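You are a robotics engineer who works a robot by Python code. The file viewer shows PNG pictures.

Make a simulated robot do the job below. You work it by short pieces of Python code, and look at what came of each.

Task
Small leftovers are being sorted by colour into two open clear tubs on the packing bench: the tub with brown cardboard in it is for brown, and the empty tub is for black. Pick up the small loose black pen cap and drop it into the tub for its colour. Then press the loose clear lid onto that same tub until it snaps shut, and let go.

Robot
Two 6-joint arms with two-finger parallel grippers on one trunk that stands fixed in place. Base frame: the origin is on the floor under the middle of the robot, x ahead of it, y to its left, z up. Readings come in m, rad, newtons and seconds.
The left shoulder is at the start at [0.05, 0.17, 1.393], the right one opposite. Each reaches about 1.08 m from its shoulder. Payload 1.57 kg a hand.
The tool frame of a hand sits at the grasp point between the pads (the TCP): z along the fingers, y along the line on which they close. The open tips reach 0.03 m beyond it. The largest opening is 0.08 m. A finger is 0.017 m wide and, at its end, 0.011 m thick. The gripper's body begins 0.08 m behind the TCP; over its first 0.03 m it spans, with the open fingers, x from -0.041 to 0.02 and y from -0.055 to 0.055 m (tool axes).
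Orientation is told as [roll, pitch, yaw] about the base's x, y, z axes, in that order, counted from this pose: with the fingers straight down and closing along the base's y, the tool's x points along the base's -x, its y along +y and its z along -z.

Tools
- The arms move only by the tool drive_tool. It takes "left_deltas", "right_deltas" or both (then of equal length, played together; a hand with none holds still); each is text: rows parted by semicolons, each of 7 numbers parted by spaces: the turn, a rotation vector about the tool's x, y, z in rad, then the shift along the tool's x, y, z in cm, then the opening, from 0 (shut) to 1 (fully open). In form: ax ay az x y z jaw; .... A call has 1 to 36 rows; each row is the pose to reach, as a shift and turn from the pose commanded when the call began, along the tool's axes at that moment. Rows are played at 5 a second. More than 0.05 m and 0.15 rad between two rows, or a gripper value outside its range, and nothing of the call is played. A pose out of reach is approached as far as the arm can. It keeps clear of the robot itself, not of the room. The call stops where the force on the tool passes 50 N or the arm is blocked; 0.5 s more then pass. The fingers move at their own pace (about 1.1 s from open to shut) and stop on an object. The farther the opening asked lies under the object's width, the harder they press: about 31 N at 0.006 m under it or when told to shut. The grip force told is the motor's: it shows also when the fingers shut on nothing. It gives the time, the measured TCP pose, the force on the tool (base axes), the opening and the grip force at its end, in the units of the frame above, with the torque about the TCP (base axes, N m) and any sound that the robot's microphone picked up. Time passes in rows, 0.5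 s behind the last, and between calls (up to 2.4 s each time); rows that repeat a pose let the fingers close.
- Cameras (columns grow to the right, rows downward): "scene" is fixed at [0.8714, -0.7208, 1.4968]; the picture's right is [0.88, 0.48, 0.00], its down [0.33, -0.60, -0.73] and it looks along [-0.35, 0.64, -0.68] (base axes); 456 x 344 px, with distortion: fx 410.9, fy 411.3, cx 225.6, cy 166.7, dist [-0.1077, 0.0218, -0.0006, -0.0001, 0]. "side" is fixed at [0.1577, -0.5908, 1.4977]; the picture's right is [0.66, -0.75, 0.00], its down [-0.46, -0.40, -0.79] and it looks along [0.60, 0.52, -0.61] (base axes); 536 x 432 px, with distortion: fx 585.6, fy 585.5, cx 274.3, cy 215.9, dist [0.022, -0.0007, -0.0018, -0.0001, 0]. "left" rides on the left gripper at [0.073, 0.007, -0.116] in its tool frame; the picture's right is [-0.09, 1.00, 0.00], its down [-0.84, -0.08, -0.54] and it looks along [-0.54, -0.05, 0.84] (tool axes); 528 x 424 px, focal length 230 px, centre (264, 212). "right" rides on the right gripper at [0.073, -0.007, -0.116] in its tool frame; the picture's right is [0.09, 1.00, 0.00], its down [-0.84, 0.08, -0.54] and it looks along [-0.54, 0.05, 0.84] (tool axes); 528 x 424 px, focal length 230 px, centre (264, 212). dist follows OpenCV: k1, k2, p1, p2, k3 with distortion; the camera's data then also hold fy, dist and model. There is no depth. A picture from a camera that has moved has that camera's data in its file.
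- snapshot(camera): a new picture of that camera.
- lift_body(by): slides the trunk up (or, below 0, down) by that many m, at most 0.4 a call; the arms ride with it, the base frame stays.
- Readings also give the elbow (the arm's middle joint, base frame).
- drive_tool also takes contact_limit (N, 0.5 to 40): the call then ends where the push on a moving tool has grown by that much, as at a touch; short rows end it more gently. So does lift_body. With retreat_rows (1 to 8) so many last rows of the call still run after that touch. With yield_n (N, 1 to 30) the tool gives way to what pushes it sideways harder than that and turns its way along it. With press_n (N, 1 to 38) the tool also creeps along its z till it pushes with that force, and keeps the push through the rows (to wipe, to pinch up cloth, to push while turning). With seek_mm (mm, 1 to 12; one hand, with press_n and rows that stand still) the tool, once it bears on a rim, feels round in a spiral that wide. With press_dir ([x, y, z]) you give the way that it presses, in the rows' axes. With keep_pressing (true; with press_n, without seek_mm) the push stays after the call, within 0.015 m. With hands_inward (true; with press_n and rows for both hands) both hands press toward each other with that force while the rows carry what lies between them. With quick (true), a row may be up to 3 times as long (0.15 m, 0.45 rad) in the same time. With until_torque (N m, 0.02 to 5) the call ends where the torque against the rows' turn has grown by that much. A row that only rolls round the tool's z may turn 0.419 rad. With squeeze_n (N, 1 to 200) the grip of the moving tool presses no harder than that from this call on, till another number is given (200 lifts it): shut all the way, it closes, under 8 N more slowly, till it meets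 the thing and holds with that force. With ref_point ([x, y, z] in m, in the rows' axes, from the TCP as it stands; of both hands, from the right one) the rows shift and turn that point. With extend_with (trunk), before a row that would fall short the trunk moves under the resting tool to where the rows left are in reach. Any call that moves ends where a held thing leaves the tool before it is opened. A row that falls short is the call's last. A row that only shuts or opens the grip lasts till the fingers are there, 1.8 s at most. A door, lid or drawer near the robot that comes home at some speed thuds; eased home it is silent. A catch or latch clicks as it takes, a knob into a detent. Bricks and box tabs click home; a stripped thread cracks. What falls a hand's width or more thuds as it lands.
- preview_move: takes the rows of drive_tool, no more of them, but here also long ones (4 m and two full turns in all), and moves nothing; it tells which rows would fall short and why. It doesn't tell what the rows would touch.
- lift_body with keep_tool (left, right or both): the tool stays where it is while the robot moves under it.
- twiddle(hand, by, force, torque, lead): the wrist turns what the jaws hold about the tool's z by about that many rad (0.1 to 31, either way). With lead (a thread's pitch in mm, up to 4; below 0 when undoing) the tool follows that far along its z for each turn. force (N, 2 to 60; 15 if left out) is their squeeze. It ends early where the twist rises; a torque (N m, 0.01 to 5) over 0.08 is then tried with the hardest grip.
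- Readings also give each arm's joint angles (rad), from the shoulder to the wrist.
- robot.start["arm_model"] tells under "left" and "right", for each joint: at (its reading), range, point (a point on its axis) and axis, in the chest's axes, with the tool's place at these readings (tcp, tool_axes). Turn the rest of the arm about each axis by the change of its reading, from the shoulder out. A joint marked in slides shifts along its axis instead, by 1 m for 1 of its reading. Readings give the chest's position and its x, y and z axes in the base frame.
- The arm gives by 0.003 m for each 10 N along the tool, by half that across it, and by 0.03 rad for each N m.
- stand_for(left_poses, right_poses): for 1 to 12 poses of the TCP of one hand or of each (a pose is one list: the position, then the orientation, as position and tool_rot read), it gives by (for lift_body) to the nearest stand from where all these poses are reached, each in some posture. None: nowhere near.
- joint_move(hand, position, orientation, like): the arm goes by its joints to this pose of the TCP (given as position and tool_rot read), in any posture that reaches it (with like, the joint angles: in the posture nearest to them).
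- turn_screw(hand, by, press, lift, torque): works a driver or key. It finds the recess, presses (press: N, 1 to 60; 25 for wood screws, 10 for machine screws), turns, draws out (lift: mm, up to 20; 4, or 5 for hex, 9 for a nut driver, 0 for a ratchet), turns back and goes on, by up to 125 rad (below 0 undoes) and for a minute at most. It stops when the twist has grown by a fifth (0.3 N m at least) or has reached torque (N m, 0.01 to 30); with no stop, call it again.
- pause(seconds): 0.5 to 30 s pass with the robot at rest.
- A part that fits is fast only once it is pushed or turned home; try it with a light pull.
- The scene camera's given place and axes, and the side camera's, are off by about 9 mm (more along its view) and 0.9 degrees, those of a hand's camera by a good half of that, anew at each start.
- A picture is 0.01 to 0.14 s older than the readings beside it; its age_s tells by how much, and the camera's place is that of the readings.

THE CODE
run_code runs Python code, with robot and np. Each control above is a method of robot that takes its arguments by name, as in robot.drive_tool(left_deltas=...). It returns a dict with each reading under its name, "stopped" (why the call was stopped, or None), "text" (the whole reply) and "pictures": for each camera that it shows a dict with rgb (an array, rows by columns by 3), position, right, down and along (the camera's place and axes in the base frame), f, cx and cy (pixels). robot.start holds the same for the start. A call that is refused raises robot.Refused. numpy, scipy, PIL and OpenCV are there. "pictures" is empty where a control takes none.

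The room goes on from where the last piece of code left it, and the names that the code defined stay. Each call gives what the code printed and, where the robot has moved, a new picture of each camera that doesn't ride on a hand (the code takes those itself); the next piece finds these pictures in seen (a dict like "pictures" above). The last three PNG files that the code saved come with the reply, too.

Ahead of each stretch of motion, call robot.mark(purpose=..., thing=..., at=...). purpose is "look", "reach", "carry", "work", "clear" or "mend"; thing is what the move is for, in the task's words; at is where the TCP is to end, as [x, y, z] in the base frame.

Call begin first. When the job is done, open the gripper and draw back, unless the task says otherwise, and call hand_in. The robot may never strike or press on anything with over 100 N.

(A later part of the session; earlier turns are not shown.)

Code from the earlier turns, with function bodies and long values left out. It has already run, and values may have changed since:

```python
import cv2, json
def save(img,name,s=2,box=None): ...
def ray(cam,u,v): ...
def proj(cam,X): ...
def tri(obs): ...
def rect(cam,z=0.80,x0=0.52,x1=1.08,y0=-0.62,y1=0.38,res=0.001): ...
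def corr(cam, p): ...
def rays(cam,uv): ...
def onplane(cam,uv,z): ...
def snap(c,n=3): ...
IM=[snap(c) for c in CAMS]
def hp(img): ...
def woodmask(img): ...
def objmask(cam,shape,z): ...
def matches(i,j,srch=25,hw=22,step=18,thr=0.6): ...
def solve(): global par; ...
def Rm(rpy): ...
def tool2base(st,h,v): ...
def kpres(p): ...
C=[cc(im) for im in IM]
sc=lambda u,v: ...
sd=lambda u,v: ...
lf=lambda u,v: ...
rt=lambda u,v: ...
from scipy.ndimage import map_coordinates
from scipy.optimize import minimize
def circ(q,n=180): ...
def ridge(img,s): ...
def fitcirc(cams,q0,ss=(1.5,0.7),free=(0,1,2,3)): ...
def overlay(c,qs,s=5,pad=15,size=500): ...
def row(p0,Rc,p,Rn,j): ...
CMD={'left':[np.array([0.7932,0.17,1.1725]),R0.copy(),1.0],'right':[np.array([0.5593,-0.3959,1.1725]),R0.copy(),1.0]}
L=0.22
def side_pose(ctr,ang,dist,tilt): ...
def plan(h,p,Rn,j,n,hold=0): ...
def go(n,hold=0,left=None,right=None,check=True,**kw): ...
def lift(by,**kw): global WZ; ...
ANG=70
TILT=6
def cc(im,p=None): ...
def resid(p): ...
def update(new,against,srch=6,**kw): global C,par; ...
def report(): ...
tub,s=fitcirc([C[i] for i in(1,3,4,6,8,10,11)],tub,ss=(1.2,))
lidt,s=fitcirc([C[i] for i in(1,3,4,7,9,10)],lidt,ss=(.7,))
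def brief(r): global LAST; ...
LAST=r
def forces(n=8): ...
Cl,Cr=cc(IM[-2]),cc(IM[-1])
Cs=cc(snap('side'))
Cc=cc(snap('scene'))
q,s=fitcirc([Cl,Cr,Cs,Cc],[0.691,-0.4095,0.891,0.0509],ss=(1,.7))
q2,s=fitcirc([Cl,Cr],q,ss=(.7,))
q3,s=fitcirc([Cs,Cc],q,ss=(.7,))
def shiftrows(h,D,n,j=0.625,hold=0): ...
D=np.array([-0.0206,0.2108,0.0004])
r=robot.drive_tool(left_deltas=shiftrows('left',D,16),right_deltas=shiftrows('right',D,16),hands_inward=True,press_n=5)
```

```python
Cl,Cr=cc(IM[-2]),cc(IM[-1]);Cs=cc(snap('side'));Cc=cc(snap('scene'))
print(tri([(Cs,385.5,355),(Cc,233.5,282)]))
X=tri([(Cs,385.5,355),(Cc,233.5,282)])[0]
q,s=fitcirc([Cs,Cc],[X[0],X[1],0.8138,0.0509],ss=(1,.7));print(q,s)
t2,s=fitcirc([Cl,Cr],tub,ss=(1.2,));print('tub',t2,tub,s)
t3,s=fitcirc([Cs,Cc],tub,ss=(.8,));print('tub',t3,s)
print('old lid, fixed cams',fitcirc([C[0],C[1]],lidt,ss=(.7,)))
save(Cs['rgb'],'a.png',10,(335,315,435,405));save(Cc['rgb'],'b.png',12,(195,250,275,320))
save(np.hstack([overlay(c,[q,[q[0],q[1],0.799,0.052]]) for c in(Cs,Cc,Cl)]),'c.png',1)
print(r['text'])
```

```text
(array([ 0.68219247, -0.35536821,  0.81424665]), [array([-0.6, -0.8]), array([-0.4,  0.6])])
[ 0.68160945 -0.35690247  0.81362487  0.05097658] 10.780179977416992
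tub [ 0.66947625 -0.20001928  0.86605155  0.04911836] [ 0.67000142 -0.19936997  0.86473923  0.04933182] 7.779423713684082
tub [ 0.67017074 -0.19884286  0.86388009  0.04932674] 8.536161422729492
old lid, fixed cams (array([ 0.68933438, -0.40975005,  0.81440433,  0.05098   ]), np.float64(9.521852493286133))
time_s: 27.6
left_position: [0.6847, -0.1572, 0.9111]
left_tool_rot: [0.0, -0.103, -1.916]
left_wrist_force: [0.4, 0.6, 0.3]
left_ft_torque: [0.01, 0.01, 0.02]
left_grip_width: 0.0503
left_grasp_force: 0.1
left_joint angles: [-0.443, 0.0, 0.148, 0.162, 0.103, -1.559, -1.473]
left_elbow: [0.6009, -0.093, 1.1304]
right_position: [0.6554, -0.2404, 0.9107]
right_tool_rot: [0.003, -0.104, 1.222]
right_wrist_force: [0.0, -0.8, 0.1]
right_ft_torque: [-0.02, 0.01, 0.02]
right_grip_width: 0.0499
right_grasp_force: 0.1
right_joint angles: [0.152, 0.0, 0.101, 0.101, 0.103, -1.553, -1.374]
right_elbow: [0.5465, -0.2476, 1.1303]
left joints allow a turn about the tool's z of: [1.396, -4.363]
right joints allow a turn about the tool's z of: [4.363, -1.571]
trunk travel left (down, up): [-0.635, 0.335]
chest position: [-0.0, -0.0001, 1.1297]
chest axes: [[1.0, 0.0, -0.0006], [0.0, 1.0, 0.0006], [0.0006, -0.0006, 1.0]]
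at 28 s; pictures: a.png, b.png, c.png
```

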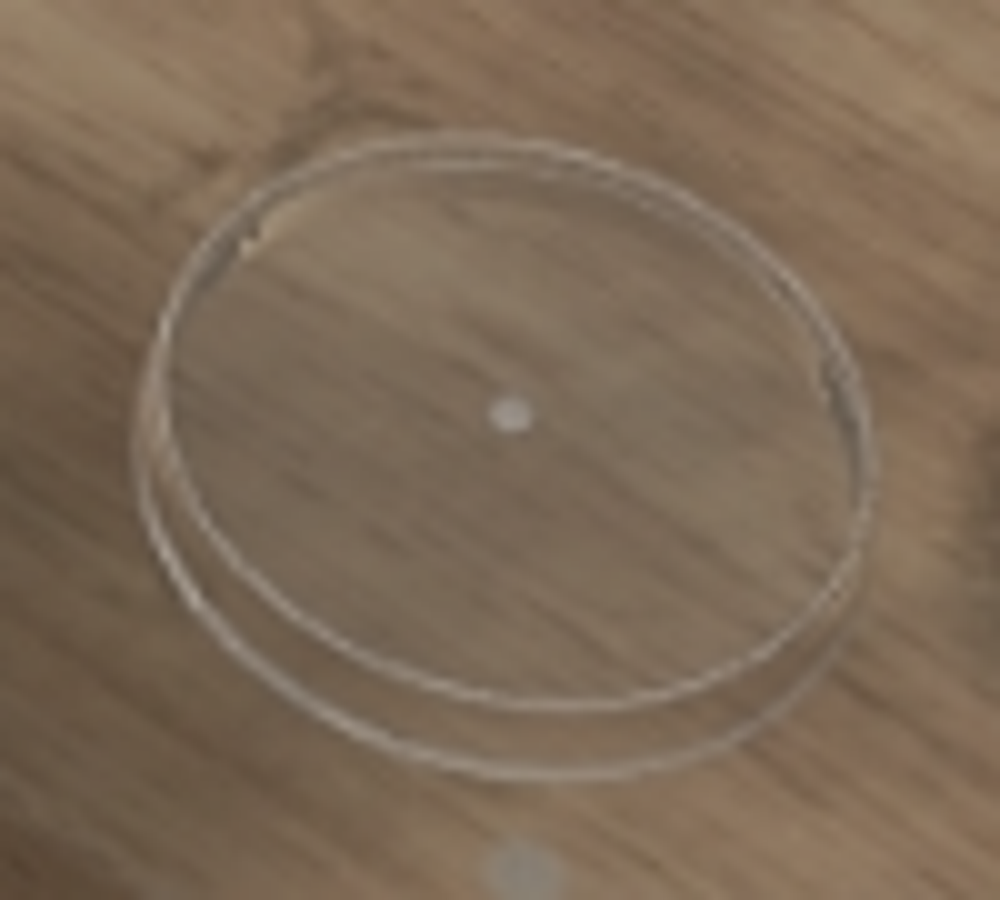

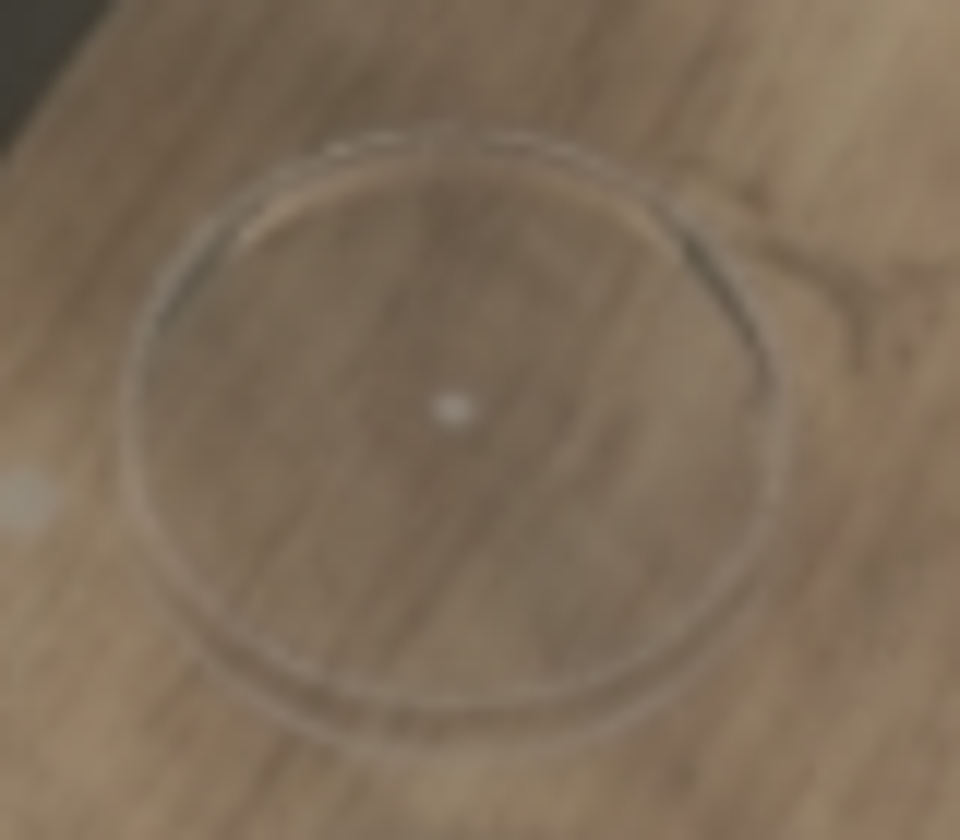

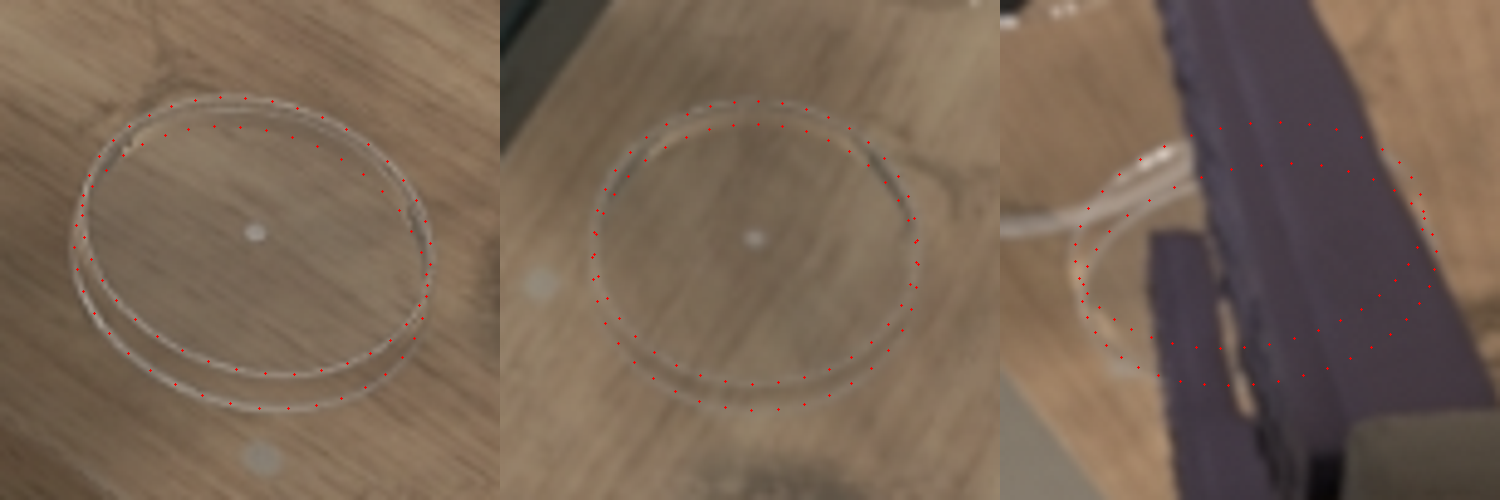

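```python
lid=np.array([0.6819,-0.3569])
WZ=0.9105+L*np.cos(np.radians(TILT))
for h in CMD: CMD[h][0]=np.r_[LAST[h+'_position'][:2],0.9105]
pl,Rl=side_pose(lid,ANG,0.052,TILT);pr,Rr=side_pose(lid,ANG+180,0.052,TILT)
robot.mark(purpose='mend',thing='clear lid',at=[pl[0],pl[1],0.833])
ERR=[]
def err(r): 
    e=np.array([np.array(r[h+'_position'])-CMD[h][0] for h in('left','right')]);ERR.append(e);print('err mm',np.round(e*1000,1))
r=go(9,left=(pl,Rl,0.625),right=(pr,Rr,0.625));err(r)
assert r['stopped'] is None and np.abs(ERR[-1]).max()<0.003
r=lift(0.833-0.9105);err(r)
for c in ['left','right']: IM.append(snap(c))
Cl,Cr=cc(IM[-2]),cc(IM[-1])
q,s=fitcirc([Cl,Cr],[lid[0],lid[1],0.8138,0.0509],ss=(1,.7));print(q,s)
save(IM[-2]['rgb'],'a.png',4,(150,150,380,330));save(IM[-1]['rgb'],'b.png',4,(150,150,380,330))
```

```text
time_s: 29.9
left_position: [0.7051, -0.2983, 0.9088]
left_tool_rot: [0.0, -0.103, -1.916]
left_wrist_force: [-0.3, 0.3, -0.9]
left_ft_torque: [0.01, 0.03, -0.01]
left_grip_width: 0.0503
left_grasp_force: 0.1
right_position: [0.6585, -0.4179, 0.9099]
right_tool_rot: [0.003, -0.106, 1.222]
right_wrist_force: [-0.7, -0.1, -0.4]
right_ft_torque: [-0.03, -0.03, 0.0]
right_grip_width: 0.0499
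right_grasp_force: 0.0
chest position: [0.0003, -0.0011, 1.1288]
stopped: None 

err mm [[ 1.5 -1.2 -1.7]
 [-1.7 -1.2 -0.6]]
time_s: 31.4
left_position: [0.705, -0.2979, 0.8322]
left_tool_rot: [0.0, -0.103, -1.916]
left_wrist_force: [0.4, -0.2, 0.0]
left_ft_torque: [-0.01, -0.04, -0.04]
left_grip_width: 0.0503
left_grasp_force: 0.1
right_position: [0.6589, -0.4172, 0.831]
right_tool_rot: [0.003, -0.106, 1.222]
right_wrist_force: [1.3, 0.2, -0.2]
right_ft_torque: [0.03, -0.01, 0.02]
right_grip_width: 0.0499
right_grasp_force: 0.0
chest position: [0.0005, -0.0009, 1.0512]
stopped: None 

err mm [[ 1.4 -0.8 -0.8]
 [-1.3 -0.5 -2. ]]
[ 0.68119253 -0.35732132  0.81409902  0.05069204] 9.3363618850708
at 31 s; pictures: scene, side, a.png, b.png
```

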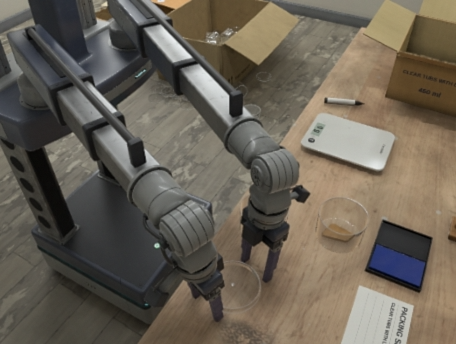

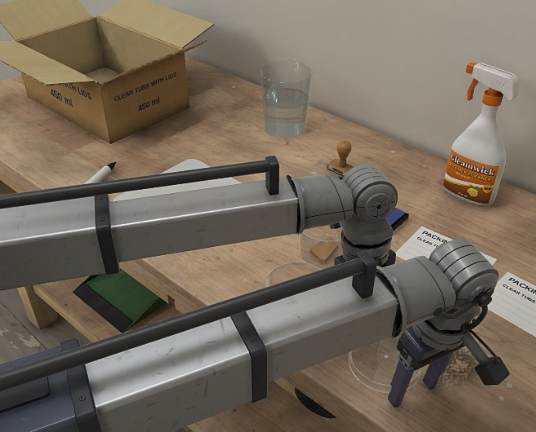

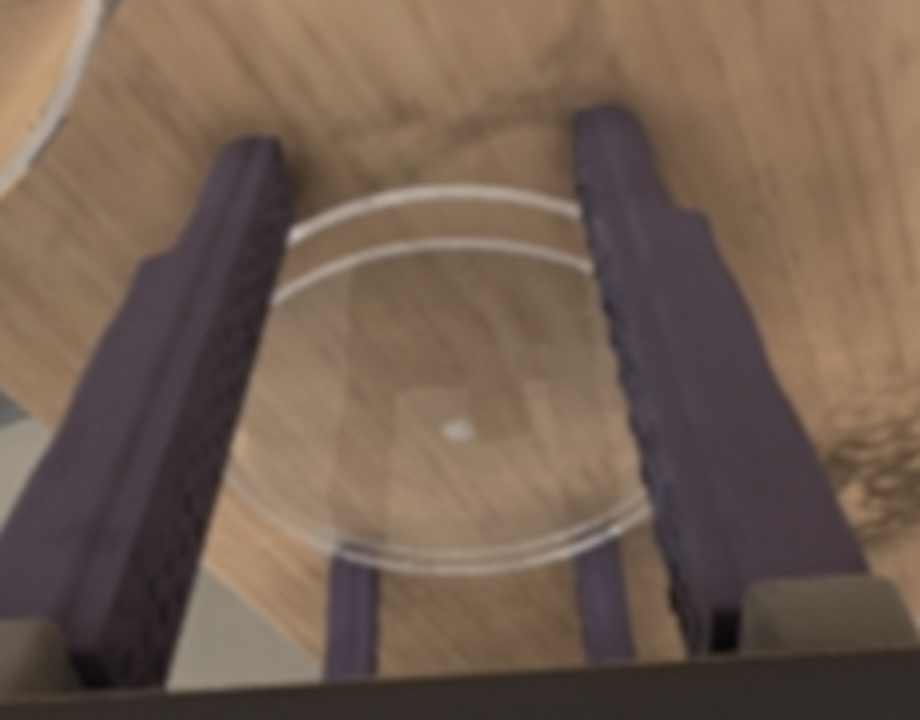

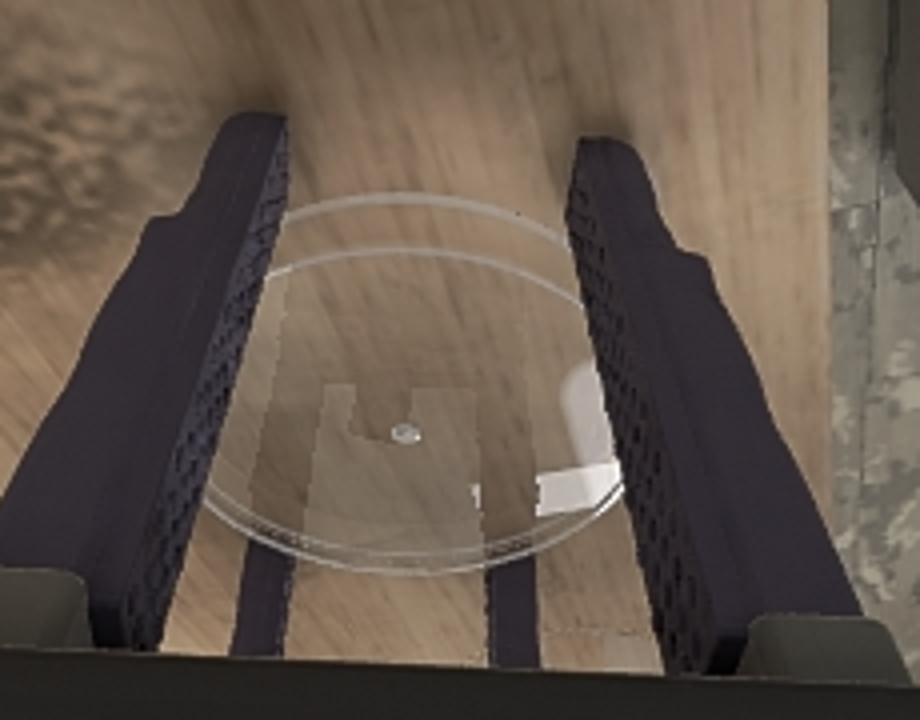

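```python
e=np.mean(ERR,0)
CMD['left'][0]=CMD['left'][0]+e[0]*[.8,1,1];CMD['right'][0]=CMD['right'][0]+e[1]*[.8,1,1];ERR=[]
lid=np.array([0.6815,-0.3572])
pl,Rl=side_pose(lid,ANG,0.0432,TILT);pr,Rr=side_pose(lid,ANG+180,0.0432,TILT)
robot.mark(purpose='mend',thing='clear lid',at=[pl[0],pl[1],0.832])
r=go(6,left=(pl,Rl,0.625),right=(pr,Rr,0.625));err(r)
A=snap('left');B=snap('right')
save(A['rgb'],'a.png',4,(150,150,380,330));save(B['rgb'],'b.png',4,(150,150,380,330))
```

```text
time_s: 32.9
left_position: [0.7008, -0.3026, 0.8324]
left_tool_rot: [0.0, -0.095, -1.916]
left_wrist_force: [2.5, 6.0, 0.3]
left_ft_torque: [0.19, -0.07, 0.01]
left_grip_width: 0.0502
left_grasp_force: 0.8
right_position: [0.6617, -0.4112, 0.8324]
right_tool_rot: [0.003, -0.098, 1.218]
right_wrist_force: [-3.0, -6.6, -0.4]
right_ft_torque: [-0.18, 0.06, 0.02]
right_grip_width: 0.0504
right_grasp_force: 0.4
chest position: [0.0005, -0.001, 1.0514]
stopped: None 

err mm [[ 0.6  3.1  0.7]
 [-1.1 -2.5  0.7]]
at 33 s; pictures: scene, side, a.png, b.png
```

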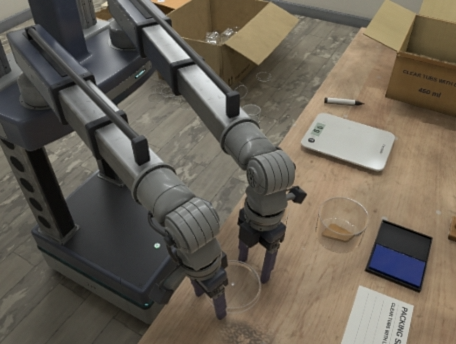

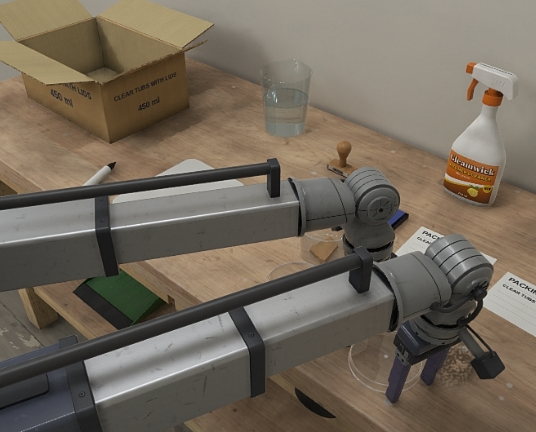

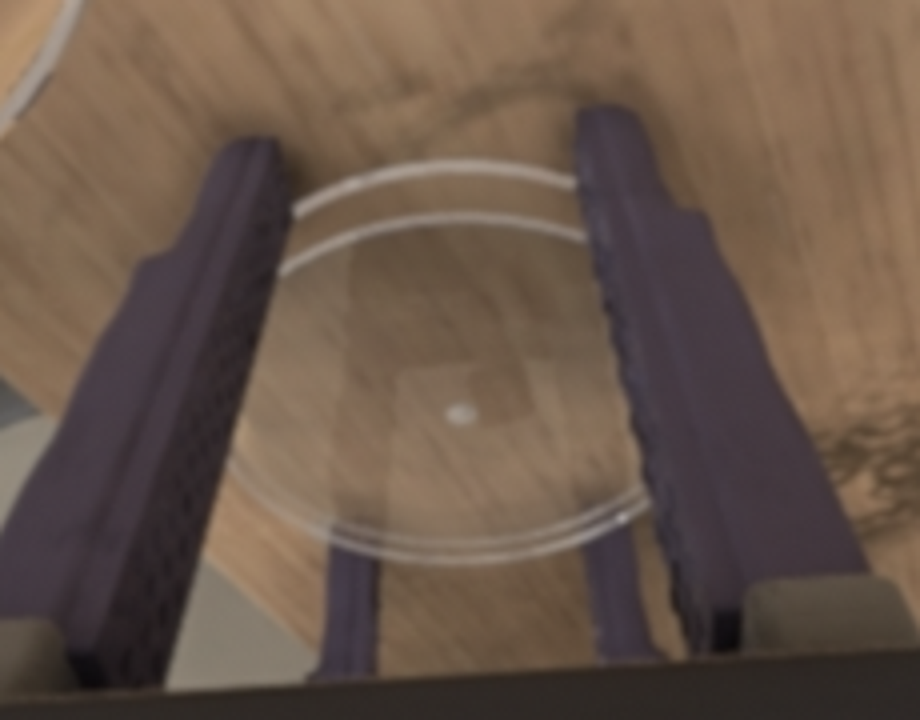

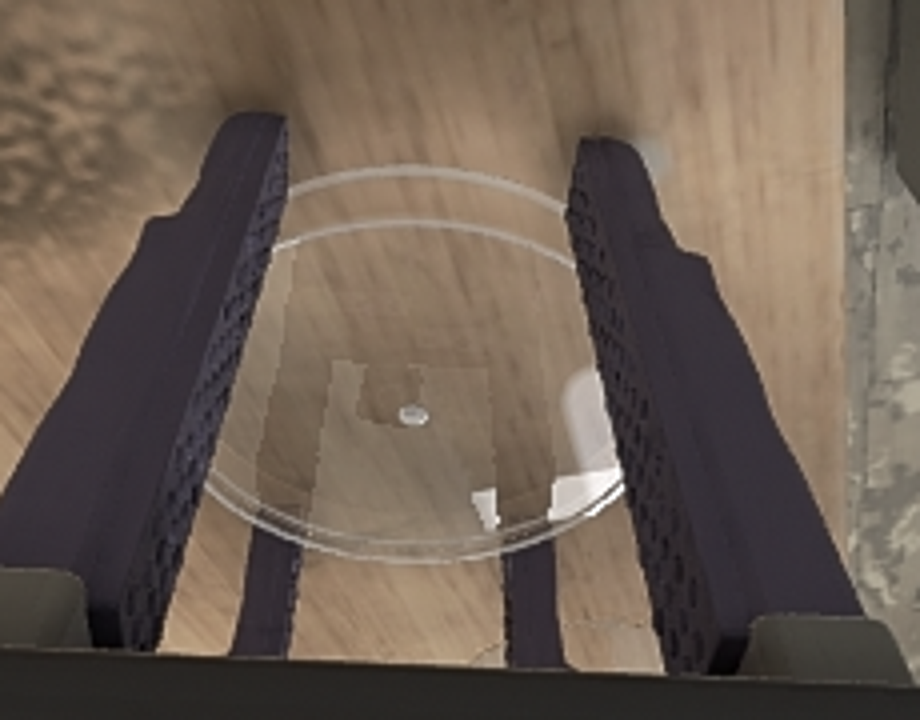

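```python
pl,Rl=side_pose(lid,ANG,0.0402,TILT);pr,Rr=side_pose(lid,ANG+180,0.0402,TILT)
r=go(2,left=(pl,Rl,0.625),right=(pr,Rr,0.625));err(r)
A0=snap('left');B0=snap('right')
assert 9<np.linalg.norm(r['left_wrist_force'])<25
robot.mark(purpose='carry',thing='clear lid',at=[0.701,-0.303,0.907])
r=lift(0.075);err(r)
A=snap('left');B=snap('right')
save(np.vstack([np.hstack([x['rgb'][160:320,170:350] for x in pr_]) for pr_ in((A0,B0),(A,B))]),'a.png',4)
```

```text
time_s: 33.7
left_position: [0.7013, -0.3027, 0.8323]
left_tool_rot: [-0.001, -0.087, -1.915]
left_wrist_force: [4.8, 12.4, -1.3]
left_ft_torque: [0.36, -0.16, -0.02]
left_grip_width: 0.0502
left_grasp_force: 0.4
right_position: [0.6626, -0.4104, 0.8323]
right_tool_rot: [0.003, -0.09, 1.22]
right_wrist_force: [-4.2, -12.3, -1.6]
right_ft_torque: [-0.36, 0.16, 0.04]
right_grip_width: 0.0504
right_grasp_force: 1.5
chest position: [0.0006, -0.0009, 1.0513]
stopped: None 

err mm [[ 2.1  5.8  0.6]
 [-1.2 -4.5  0.6]]
time_s: 35.1
left_position: [0.701, -0.3026, 0.9073]
left_tool_rot: [-0.001, -0.085, -1.915]
left_wrist_force: [4.0, 12.0, -0.1]
left_ft_torque: [0.35, -0.11, -0.03]
left_grip_width: 0.0502
left_grasp_force: 1.0
right_position: [0.6634, -0.411, 0.9068]
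right_tool_rot: [0.003, -0.088, 1.22]
right_wrist_force: [-4.6, -13.1, -0.2]
right_ft_torque: [-0.35, 0.16, 0.0]
right_grip_width: 0.0504
right_grasp_force: 0.5
chest position: [0.0006, -0.0008, 1.1267]
stopped: None 

err mm [[ 1.8  5.9  0.6]
 [-0.4 -5.1  0.1]]
at 35 s; pictures: scene, side, a.png
```

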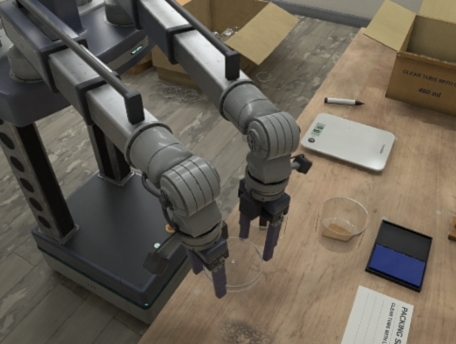

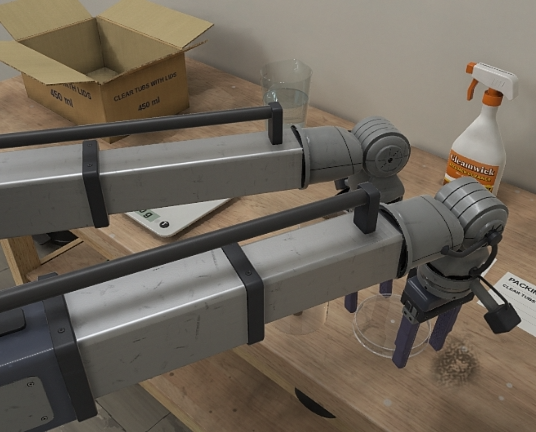

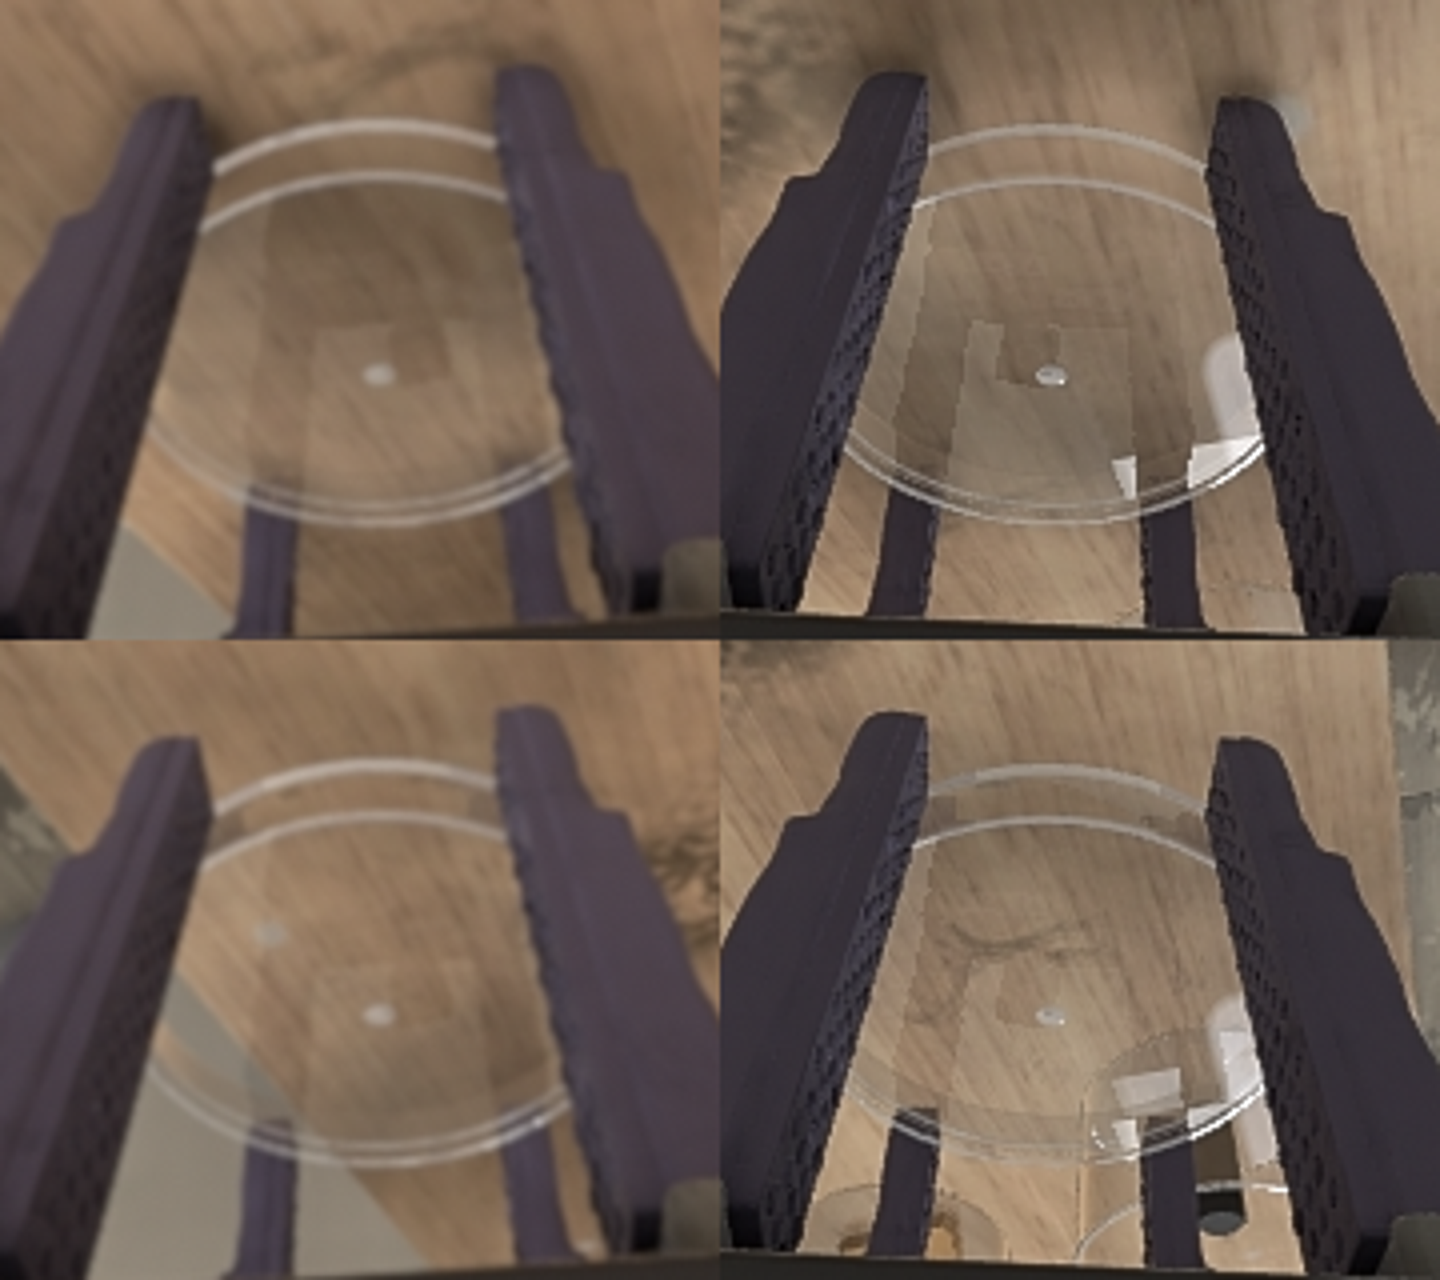

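```python
q,s=fitcirc([cc(A),cc(B)],[lid[0],lid[1],0.889,0.0509],ss=(1,.7));print(q,s)
D=np.r_[np.array([0.6697,-0.1997])-q[:2],0.0002];print(D)
assert abs(D[1]-0.1575)<0.002 and abs(D[0]+0.012)<0.002
def traprows(h,D,n,ramp=5,j=0.625):
    v=np.minimum(1,np.minimum(np.arange(1,n+1),np.arange(n,0,-1))/ramp);s=np.cumsum(v)/v.sum()
    Rc=CMD[h][1];return '; '.join(row(np.zeros(3),Rc,np.array(D)*k,Rc,j) for k in s)
def both(D,n,ramp=5):
    a={h+'_deltas':traprows(h,D,n,ramp) for h in CMD}
    tx=robot.preview_move(**a)['text'];assert 'every row' in tx,tx
    r=robot.drive_tool(**a)
    for h in CMD: CMD[h][0]=CMD[h][0]+D
    brief(r);err(r);return r
robot.mark(purpose='carry',thing='clear lid',at=[0.689,-0.145,0.907])
r=both(D,30)
A=snap('left');B=snap('right')
save(A['rgb'],'a.png',5,(150,150,380,330));save(B['rgb'],'b.png',5,(150,150,380,330))
```

```text
[ 0.68080803 -0.35773841  0.889366    0.05064551] 7.246947288513184
[-0.01110803  0.15803841  0.0002    ]
time_s: 41.4
left_position: [0.6901, -0.1446, 0.9071]
left_tool_rot: [0.001, -0.087, -1.915]
left_wrist_force: [4.9, 11.3, 0.3]
left_ft_torque: [0.37, -0.13, -0.02]
left_grip_width: 0.0506
left_grasp_force: 0.7
right_position: [0.6515, -0.2532, 0.9075]
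right_tool_rot: [0.003, -0.088, 1.22]
right_wrist_force: [-5.5, -11.2, 0.4]
right_ft_torque: [-0.35, 0.14, 0.06]
right_grip_width: 0.0507
right_grasp_force: 1.1
chest position: [0.0004, -0.0007, 1.1269]
stopped: None 

err mm [[ 2.   5.9  0.2]
 [-1.2 -5.4  0.6]]
at 41 s; pictures: scene, side, a.png, b.png
```

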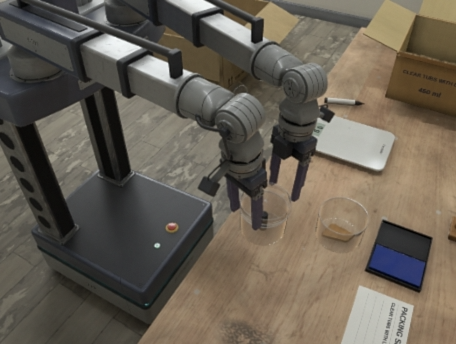

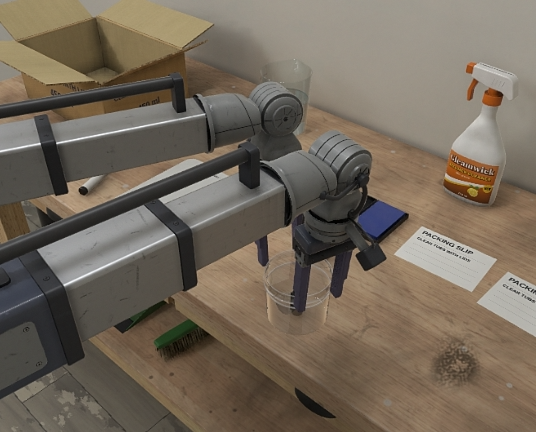

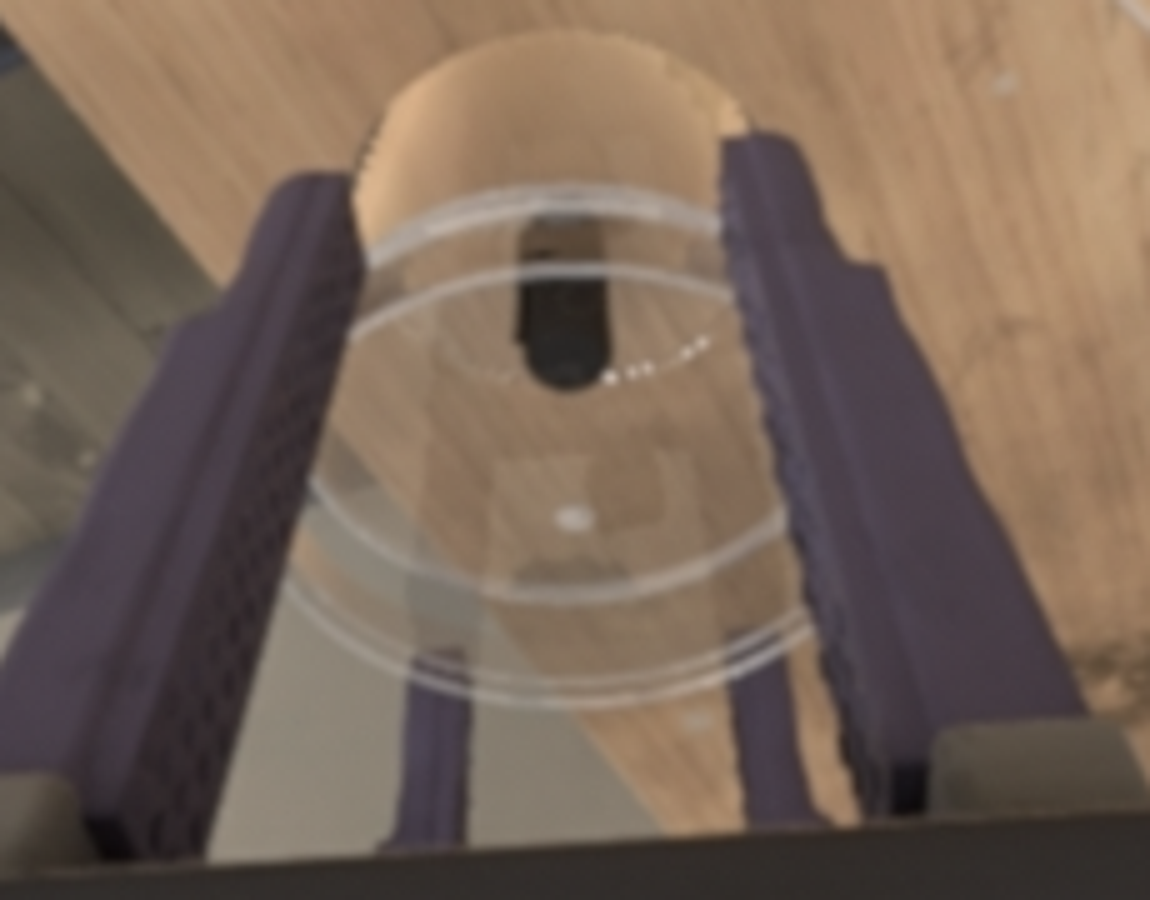

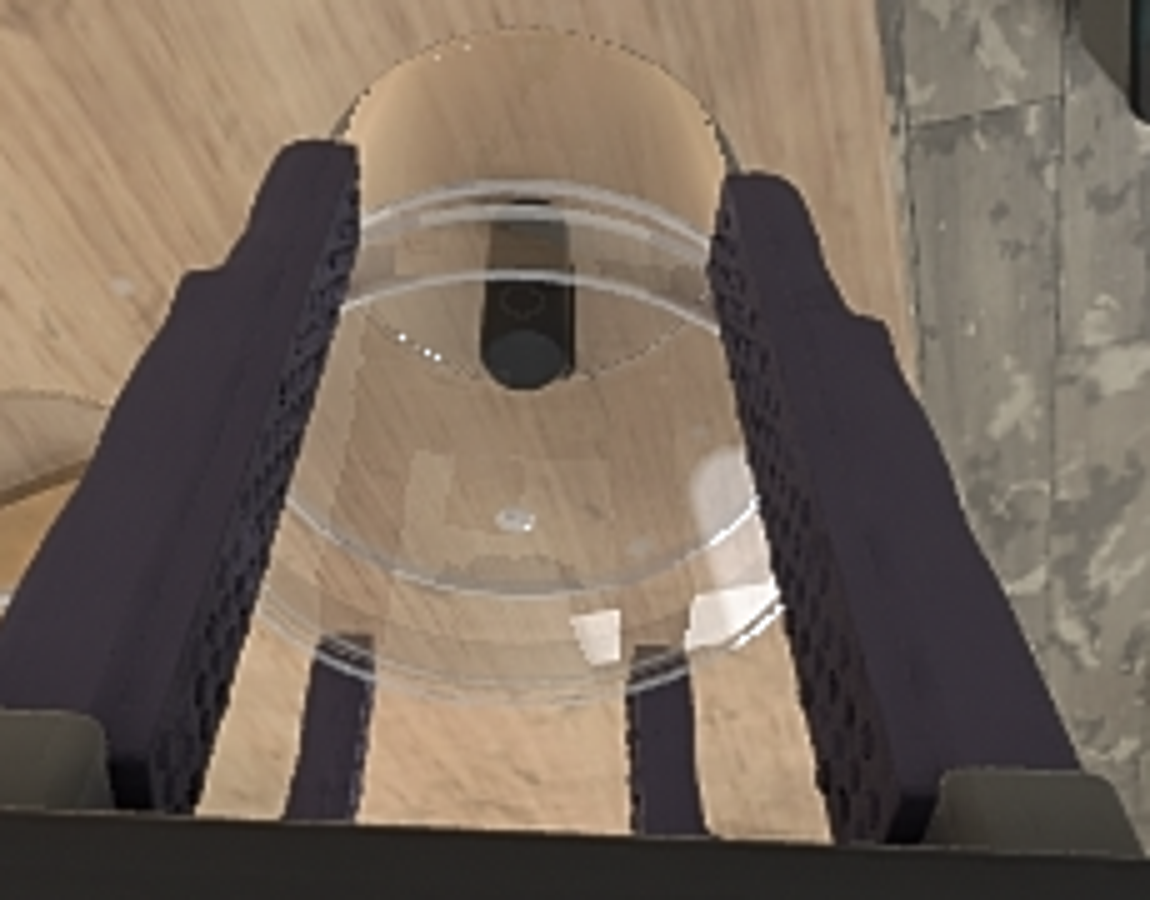

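```python
POLY={'left':np.array([[380,100],[705,100],[712,250],[800,650],[800,720],[260,720],[290,580],[378,270]])/5+149.5,
      'right':np.array([[372,100],[700,100],[698,270],[770,610],[790,720],[240,720],[275,590],[372,250]])/5+149.5}
def fitm(cams,q0,ss=(0.9,),free=(0,1,2,3),part=None):
    q=np.array(q0,float);free=list(free);sel=[]
    for c in cams:
        uv=proj(c,circ(q,360));m=np.array([cv2.pointPolygonTest(POLY[c['name']].astype(np.float32),(float(u),float(v)),False)>0 for u,v in uv])
        if part=='far': m&=uv[:,1]>uv[:,1].mean()
        if part=='near': m&=uv[:,1]<uv[:,1].mean()
        sel.append(m)
    for s in ss:
        Rr=[]
        for c in cams:
            g=np.minimum(c['rgb'][...,2].astype(np.float32),170);Rr.append(cv2.GaussianBlur(g,(0,0),s)-cv2.GaussianBlur(g,(0,0),s*2))
        def f(x):
            qq=q.copy();qq[free]=x/1000
            return -sum(map_coordinates(r_,proj(c,circ(qq,360)[m])[:,::-1].T,order=1).mean() for c,r_,m in zip(cams,Rr,sel))
        x0=q[free]*1000
        o=minimize(f,x0,method='Nelder-Mead',options=dict(initial_simplex=np.vstack([x0,x0+np.eye(len(free))*.5]),xatol=.01,fatol=1e-5))
        q[free]=o.x/1000
    return q
np.set_printoptions(precision=4,suppress=True)
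Cl,Cr=cc(A),cc(B)
ql=fitm([Cl,Cr],[.6697,-.1997,.889,.0507]);qt=fitm([Cl,Cr],[.6695,-.2,.866,.0492]);print(ql,qt,(qt-ql)*1000)
for c in(Cl,Cr):
    a=fitm([c],ql,free=(0,1));b=fitm([c],qt,free=(0,1));b2=fitm([c],qt,free=(0,1),part='far');print(c['name'],a,b,(b-a)*1000,(b2-a)*1000)
    a=fitm([c],ql,free=(0,1,2));b=fitm([c],qt,free=(0,1,2));print('  z free',a,b,(b-a)*1000)
print(tri([(Cl,573/5+149.5,518/5+149.5),(Cr,514/5+149.5,520/5+149.5)]))
Cs=cc(snap('side'));Cc=cc(snap('scene'))
print(fitcirc([Cs,Cc],ql,ss=(.7,)),fitcirc([Cs,Cc],tub,ss=(.7,)))
save(np.vstack([np.hstack([overlay(c,[ql,qt],size=650) for c in cs]) for cs in((Cl,Cr),(Cs,Cc))]),'a.png',1)
```

```text
[ 0.6702 -0.1985  0.889   0.0506] [ 0.6691 -0.1987  0.8648  0.0492] [ -1.0946  -0.1883 -24.2254  -1.3983]
left [ 0.6702 -0.1985  0.889   0.0506] [ 0.669  -0.1987  0.8648  0.0492] [ -1.1176  -0.1481 -24.2254  -1.3983] [ -0.9868   0.5671 -24.2254  -1.3983]
  z free [ 0.6703 -0.1982  0.8894  0.0506] [ 0.6663 -0.2034  0.8603  0.0492] [ -4.0538  -5.2046 -29.057   -1.3983]
right [ 0.6703 -0.1985  0.889   0.0506] [ 0.6695 -0.1988  0.8648  0.0492] [ -0.7157  -0.3082 -24.2254  -1.3983] [ -1.2596   0.3883 -24.2254  -1.3983]
  z free [ 0.6703 -0.1983  0.8887  0.0506] [ 0.6691 -0.1993  0.8656  0.0492] [ -1.1978  -0.9686 -23.1623  -1.3983]
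(array([ 0.6704, -0.1987,  0.8879]), [array([ 0.4, -0. ]), array([0.4, 0. ])])
(array([ 0.6707, -0.1981,  0.8885,  0.0508]), np.float64(6.546874046325684)) (array([ 0.6696, -0.1985,  0.8645,  0.0496]), np.float64(7.685530662536621))
at 41 s; pictures: a.png
```

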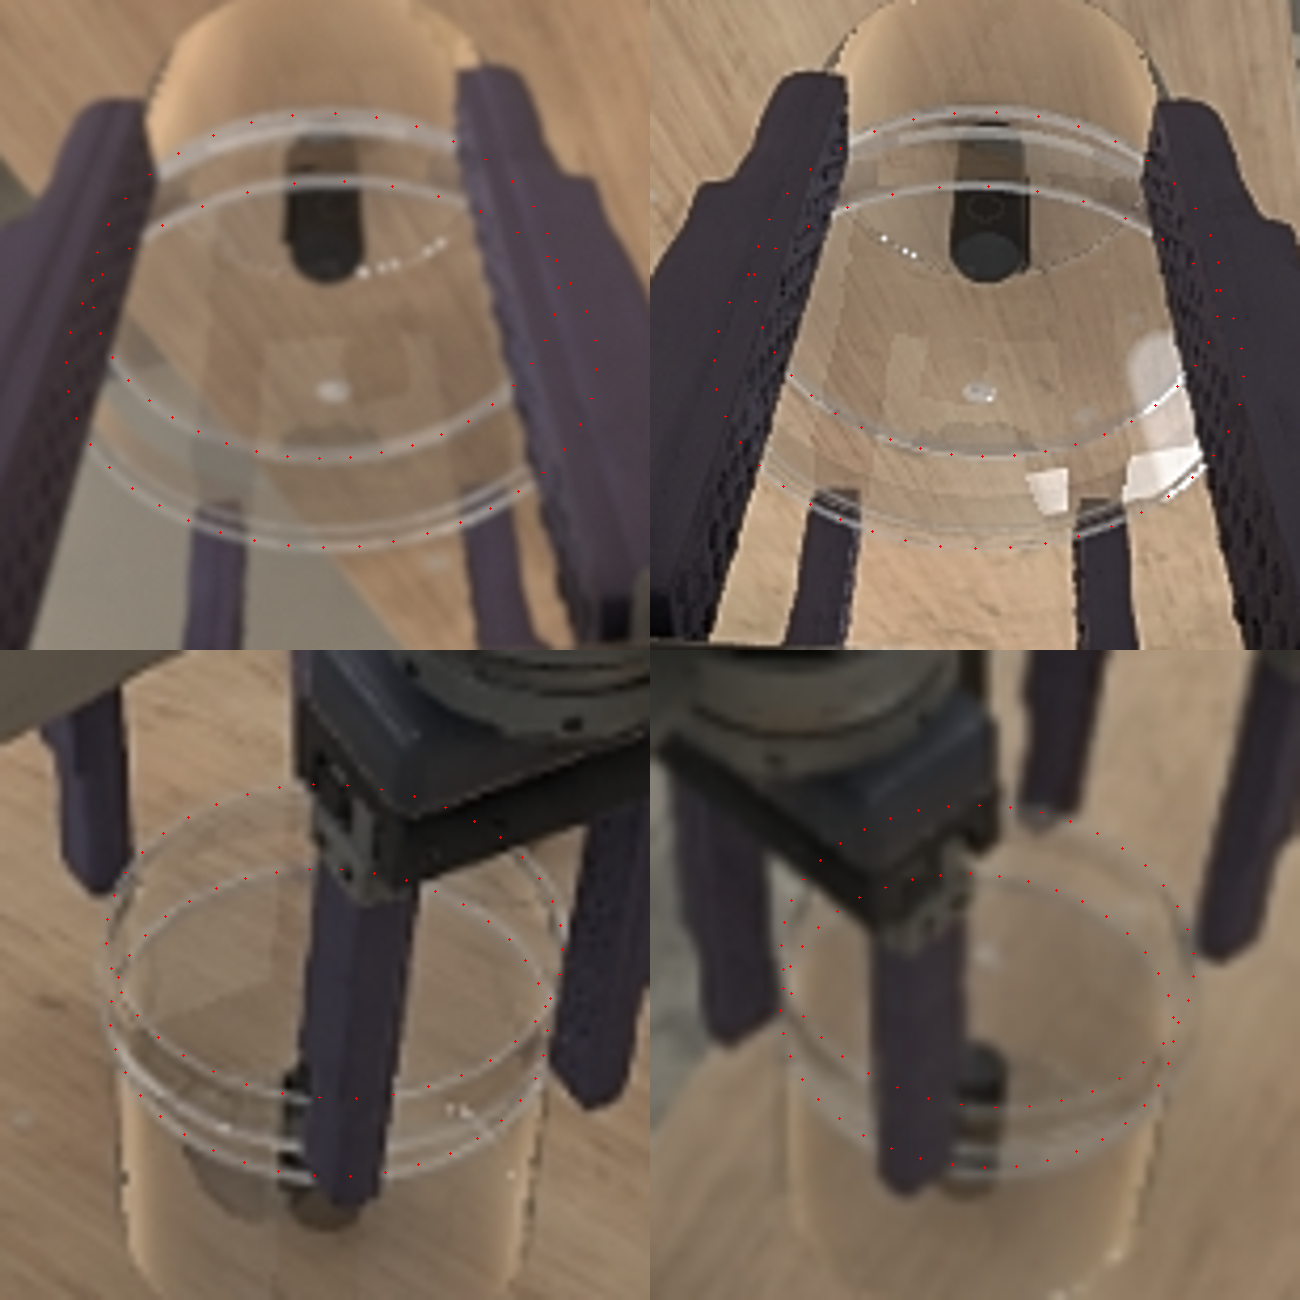

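```python
robot.mark(purpose='carry',thing='clear lid',at=[0.689,-0.1447,0.894])
r=both(np.array([-0.0011,-0.0001,0]),1)
A=snap('left');B=snap('right');Cl,Cr=cc(A),cc(B)
ql=fitm([Cl,Cr],ql-[.001,0,0,0]);qt=fitm([Cl,Cr],qt);print(ql,qt,(qt-ql)*1000)
assert np.linalg.norm((qt-ql)[:2])<0.0011
r=lift(-0.013,contact_limit=5)
A=snap('left');B=snap('right');Cl,Cr=cc(A),cc(B)
save(A['rgb'],'a.png',5,(150,150,380,330));save(B['rgb'],'b.png',5,(150,150,380,330))
save(snap('side')['rgb'],'c.png',9,(245,240,355,340))
```

```text
time_s: 41.9
left_position: [0.6899, -0.1438, 0.9071]
left_tool_rot: [0.001, -0.087, -1.915]
left_wrist_force: [4.5, 12.5, 0.3]
left_ft_torque: [0.3, -0.19, -0.02]
left_grip_width: 0.0506
left_grasp_force: 1.5
right_position: [0.6505, -0.2528, 0.9075]
right_tool_rot: [0.003, -0.088, 1.22]
right_wrist_force: [-4.2, -13.2, -0.2]
right_ft_torque: [-0.39, 0.19, 0.03]
right_grip_width: 0.0507
right_grasp_force: 1.3
chest position: [0.0004, -0.0007, 1.1269]
stopped: None 

err mm [[ 2.9  6.8  0.2]
 [-1.1 -4.9  0.6]]
[ 0.6688 -0.1989  0.8891  0.0508] [ 0.6678 -0.1996  0.8649  0.0492] [ -0.9849  -0.7577 -24.1668  -1.5442]
Traceback (most recent call last):
  File "code27", line 6, in <module>
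    assert np.linalg.norm((qt-ql)[:2])<0.0011
           ^^^^^^^^^^^^^^^^^^^^^^^^^^^^^^^^^^
AssertionError
at 42 s; pictures: scene, side
```

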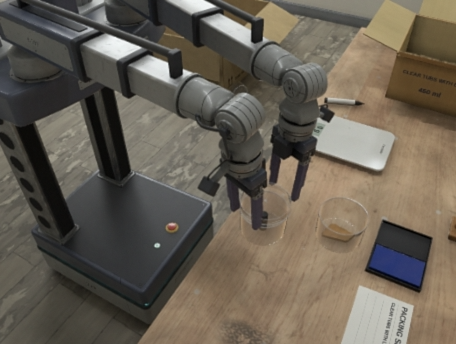

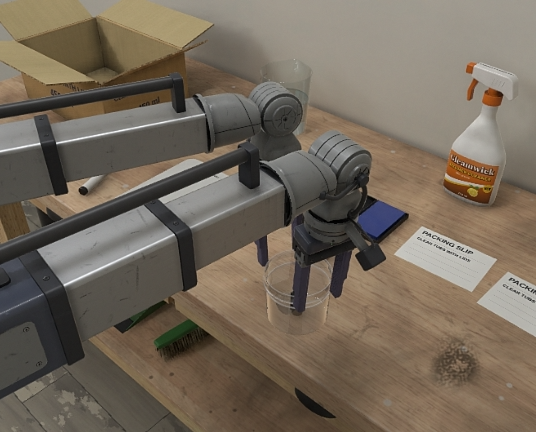

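```python
def offs(zl=0.889):
    global A,B,Cl,Cr,ql,qt
    A=snap('left');B=snap('right');Cl,Cr=cc(A),cc(B)
    ql=fitm([Cl,Cr],[.6697,-.1987,zl,.0507]);qt=fitm([Cl,Cr],[.669,-.199,.8648,.0492]);print(ql,qt,(qt-ql)*1000)
    for c in(Cl,Cr):
        a=fitm([c],ql,free=(0,1));b=fitm([c],qt,free=(0,1));b2=fitm([c],qt,free=(0,1),part='far');print(c['name'],(b-a)[:2]*1000,(b2-a)[:2]*1000)
    S_=[cc(snap('side')),cc(snap('scene'))]
    print(fitcirc(S_,ql,ss=(.7,))[0],fitcirc(S_,tub,ss=(.7,))[0])
offs()
save(B['rgb'],'b.png',5,(150,150,380,330))
```

```text
[ 0.6688 -0.1989  0.8891  0.0508] [ 0.6678 -0.1996  0.8649  0.0492] [ -1.0081  -0.7918 -24.1517  -1.5339]
left [-0.6899 -0.5333] [-0.6296  0.286 ]
right [-0.7492 -0.8062] [-0.9493 -0.4669]
[ 0.6704 -0.1977  0.8884  0.0507] [ 0.6696 -0.1985  0.8645  0.0496]
at 42 s; pictures: b.png
```

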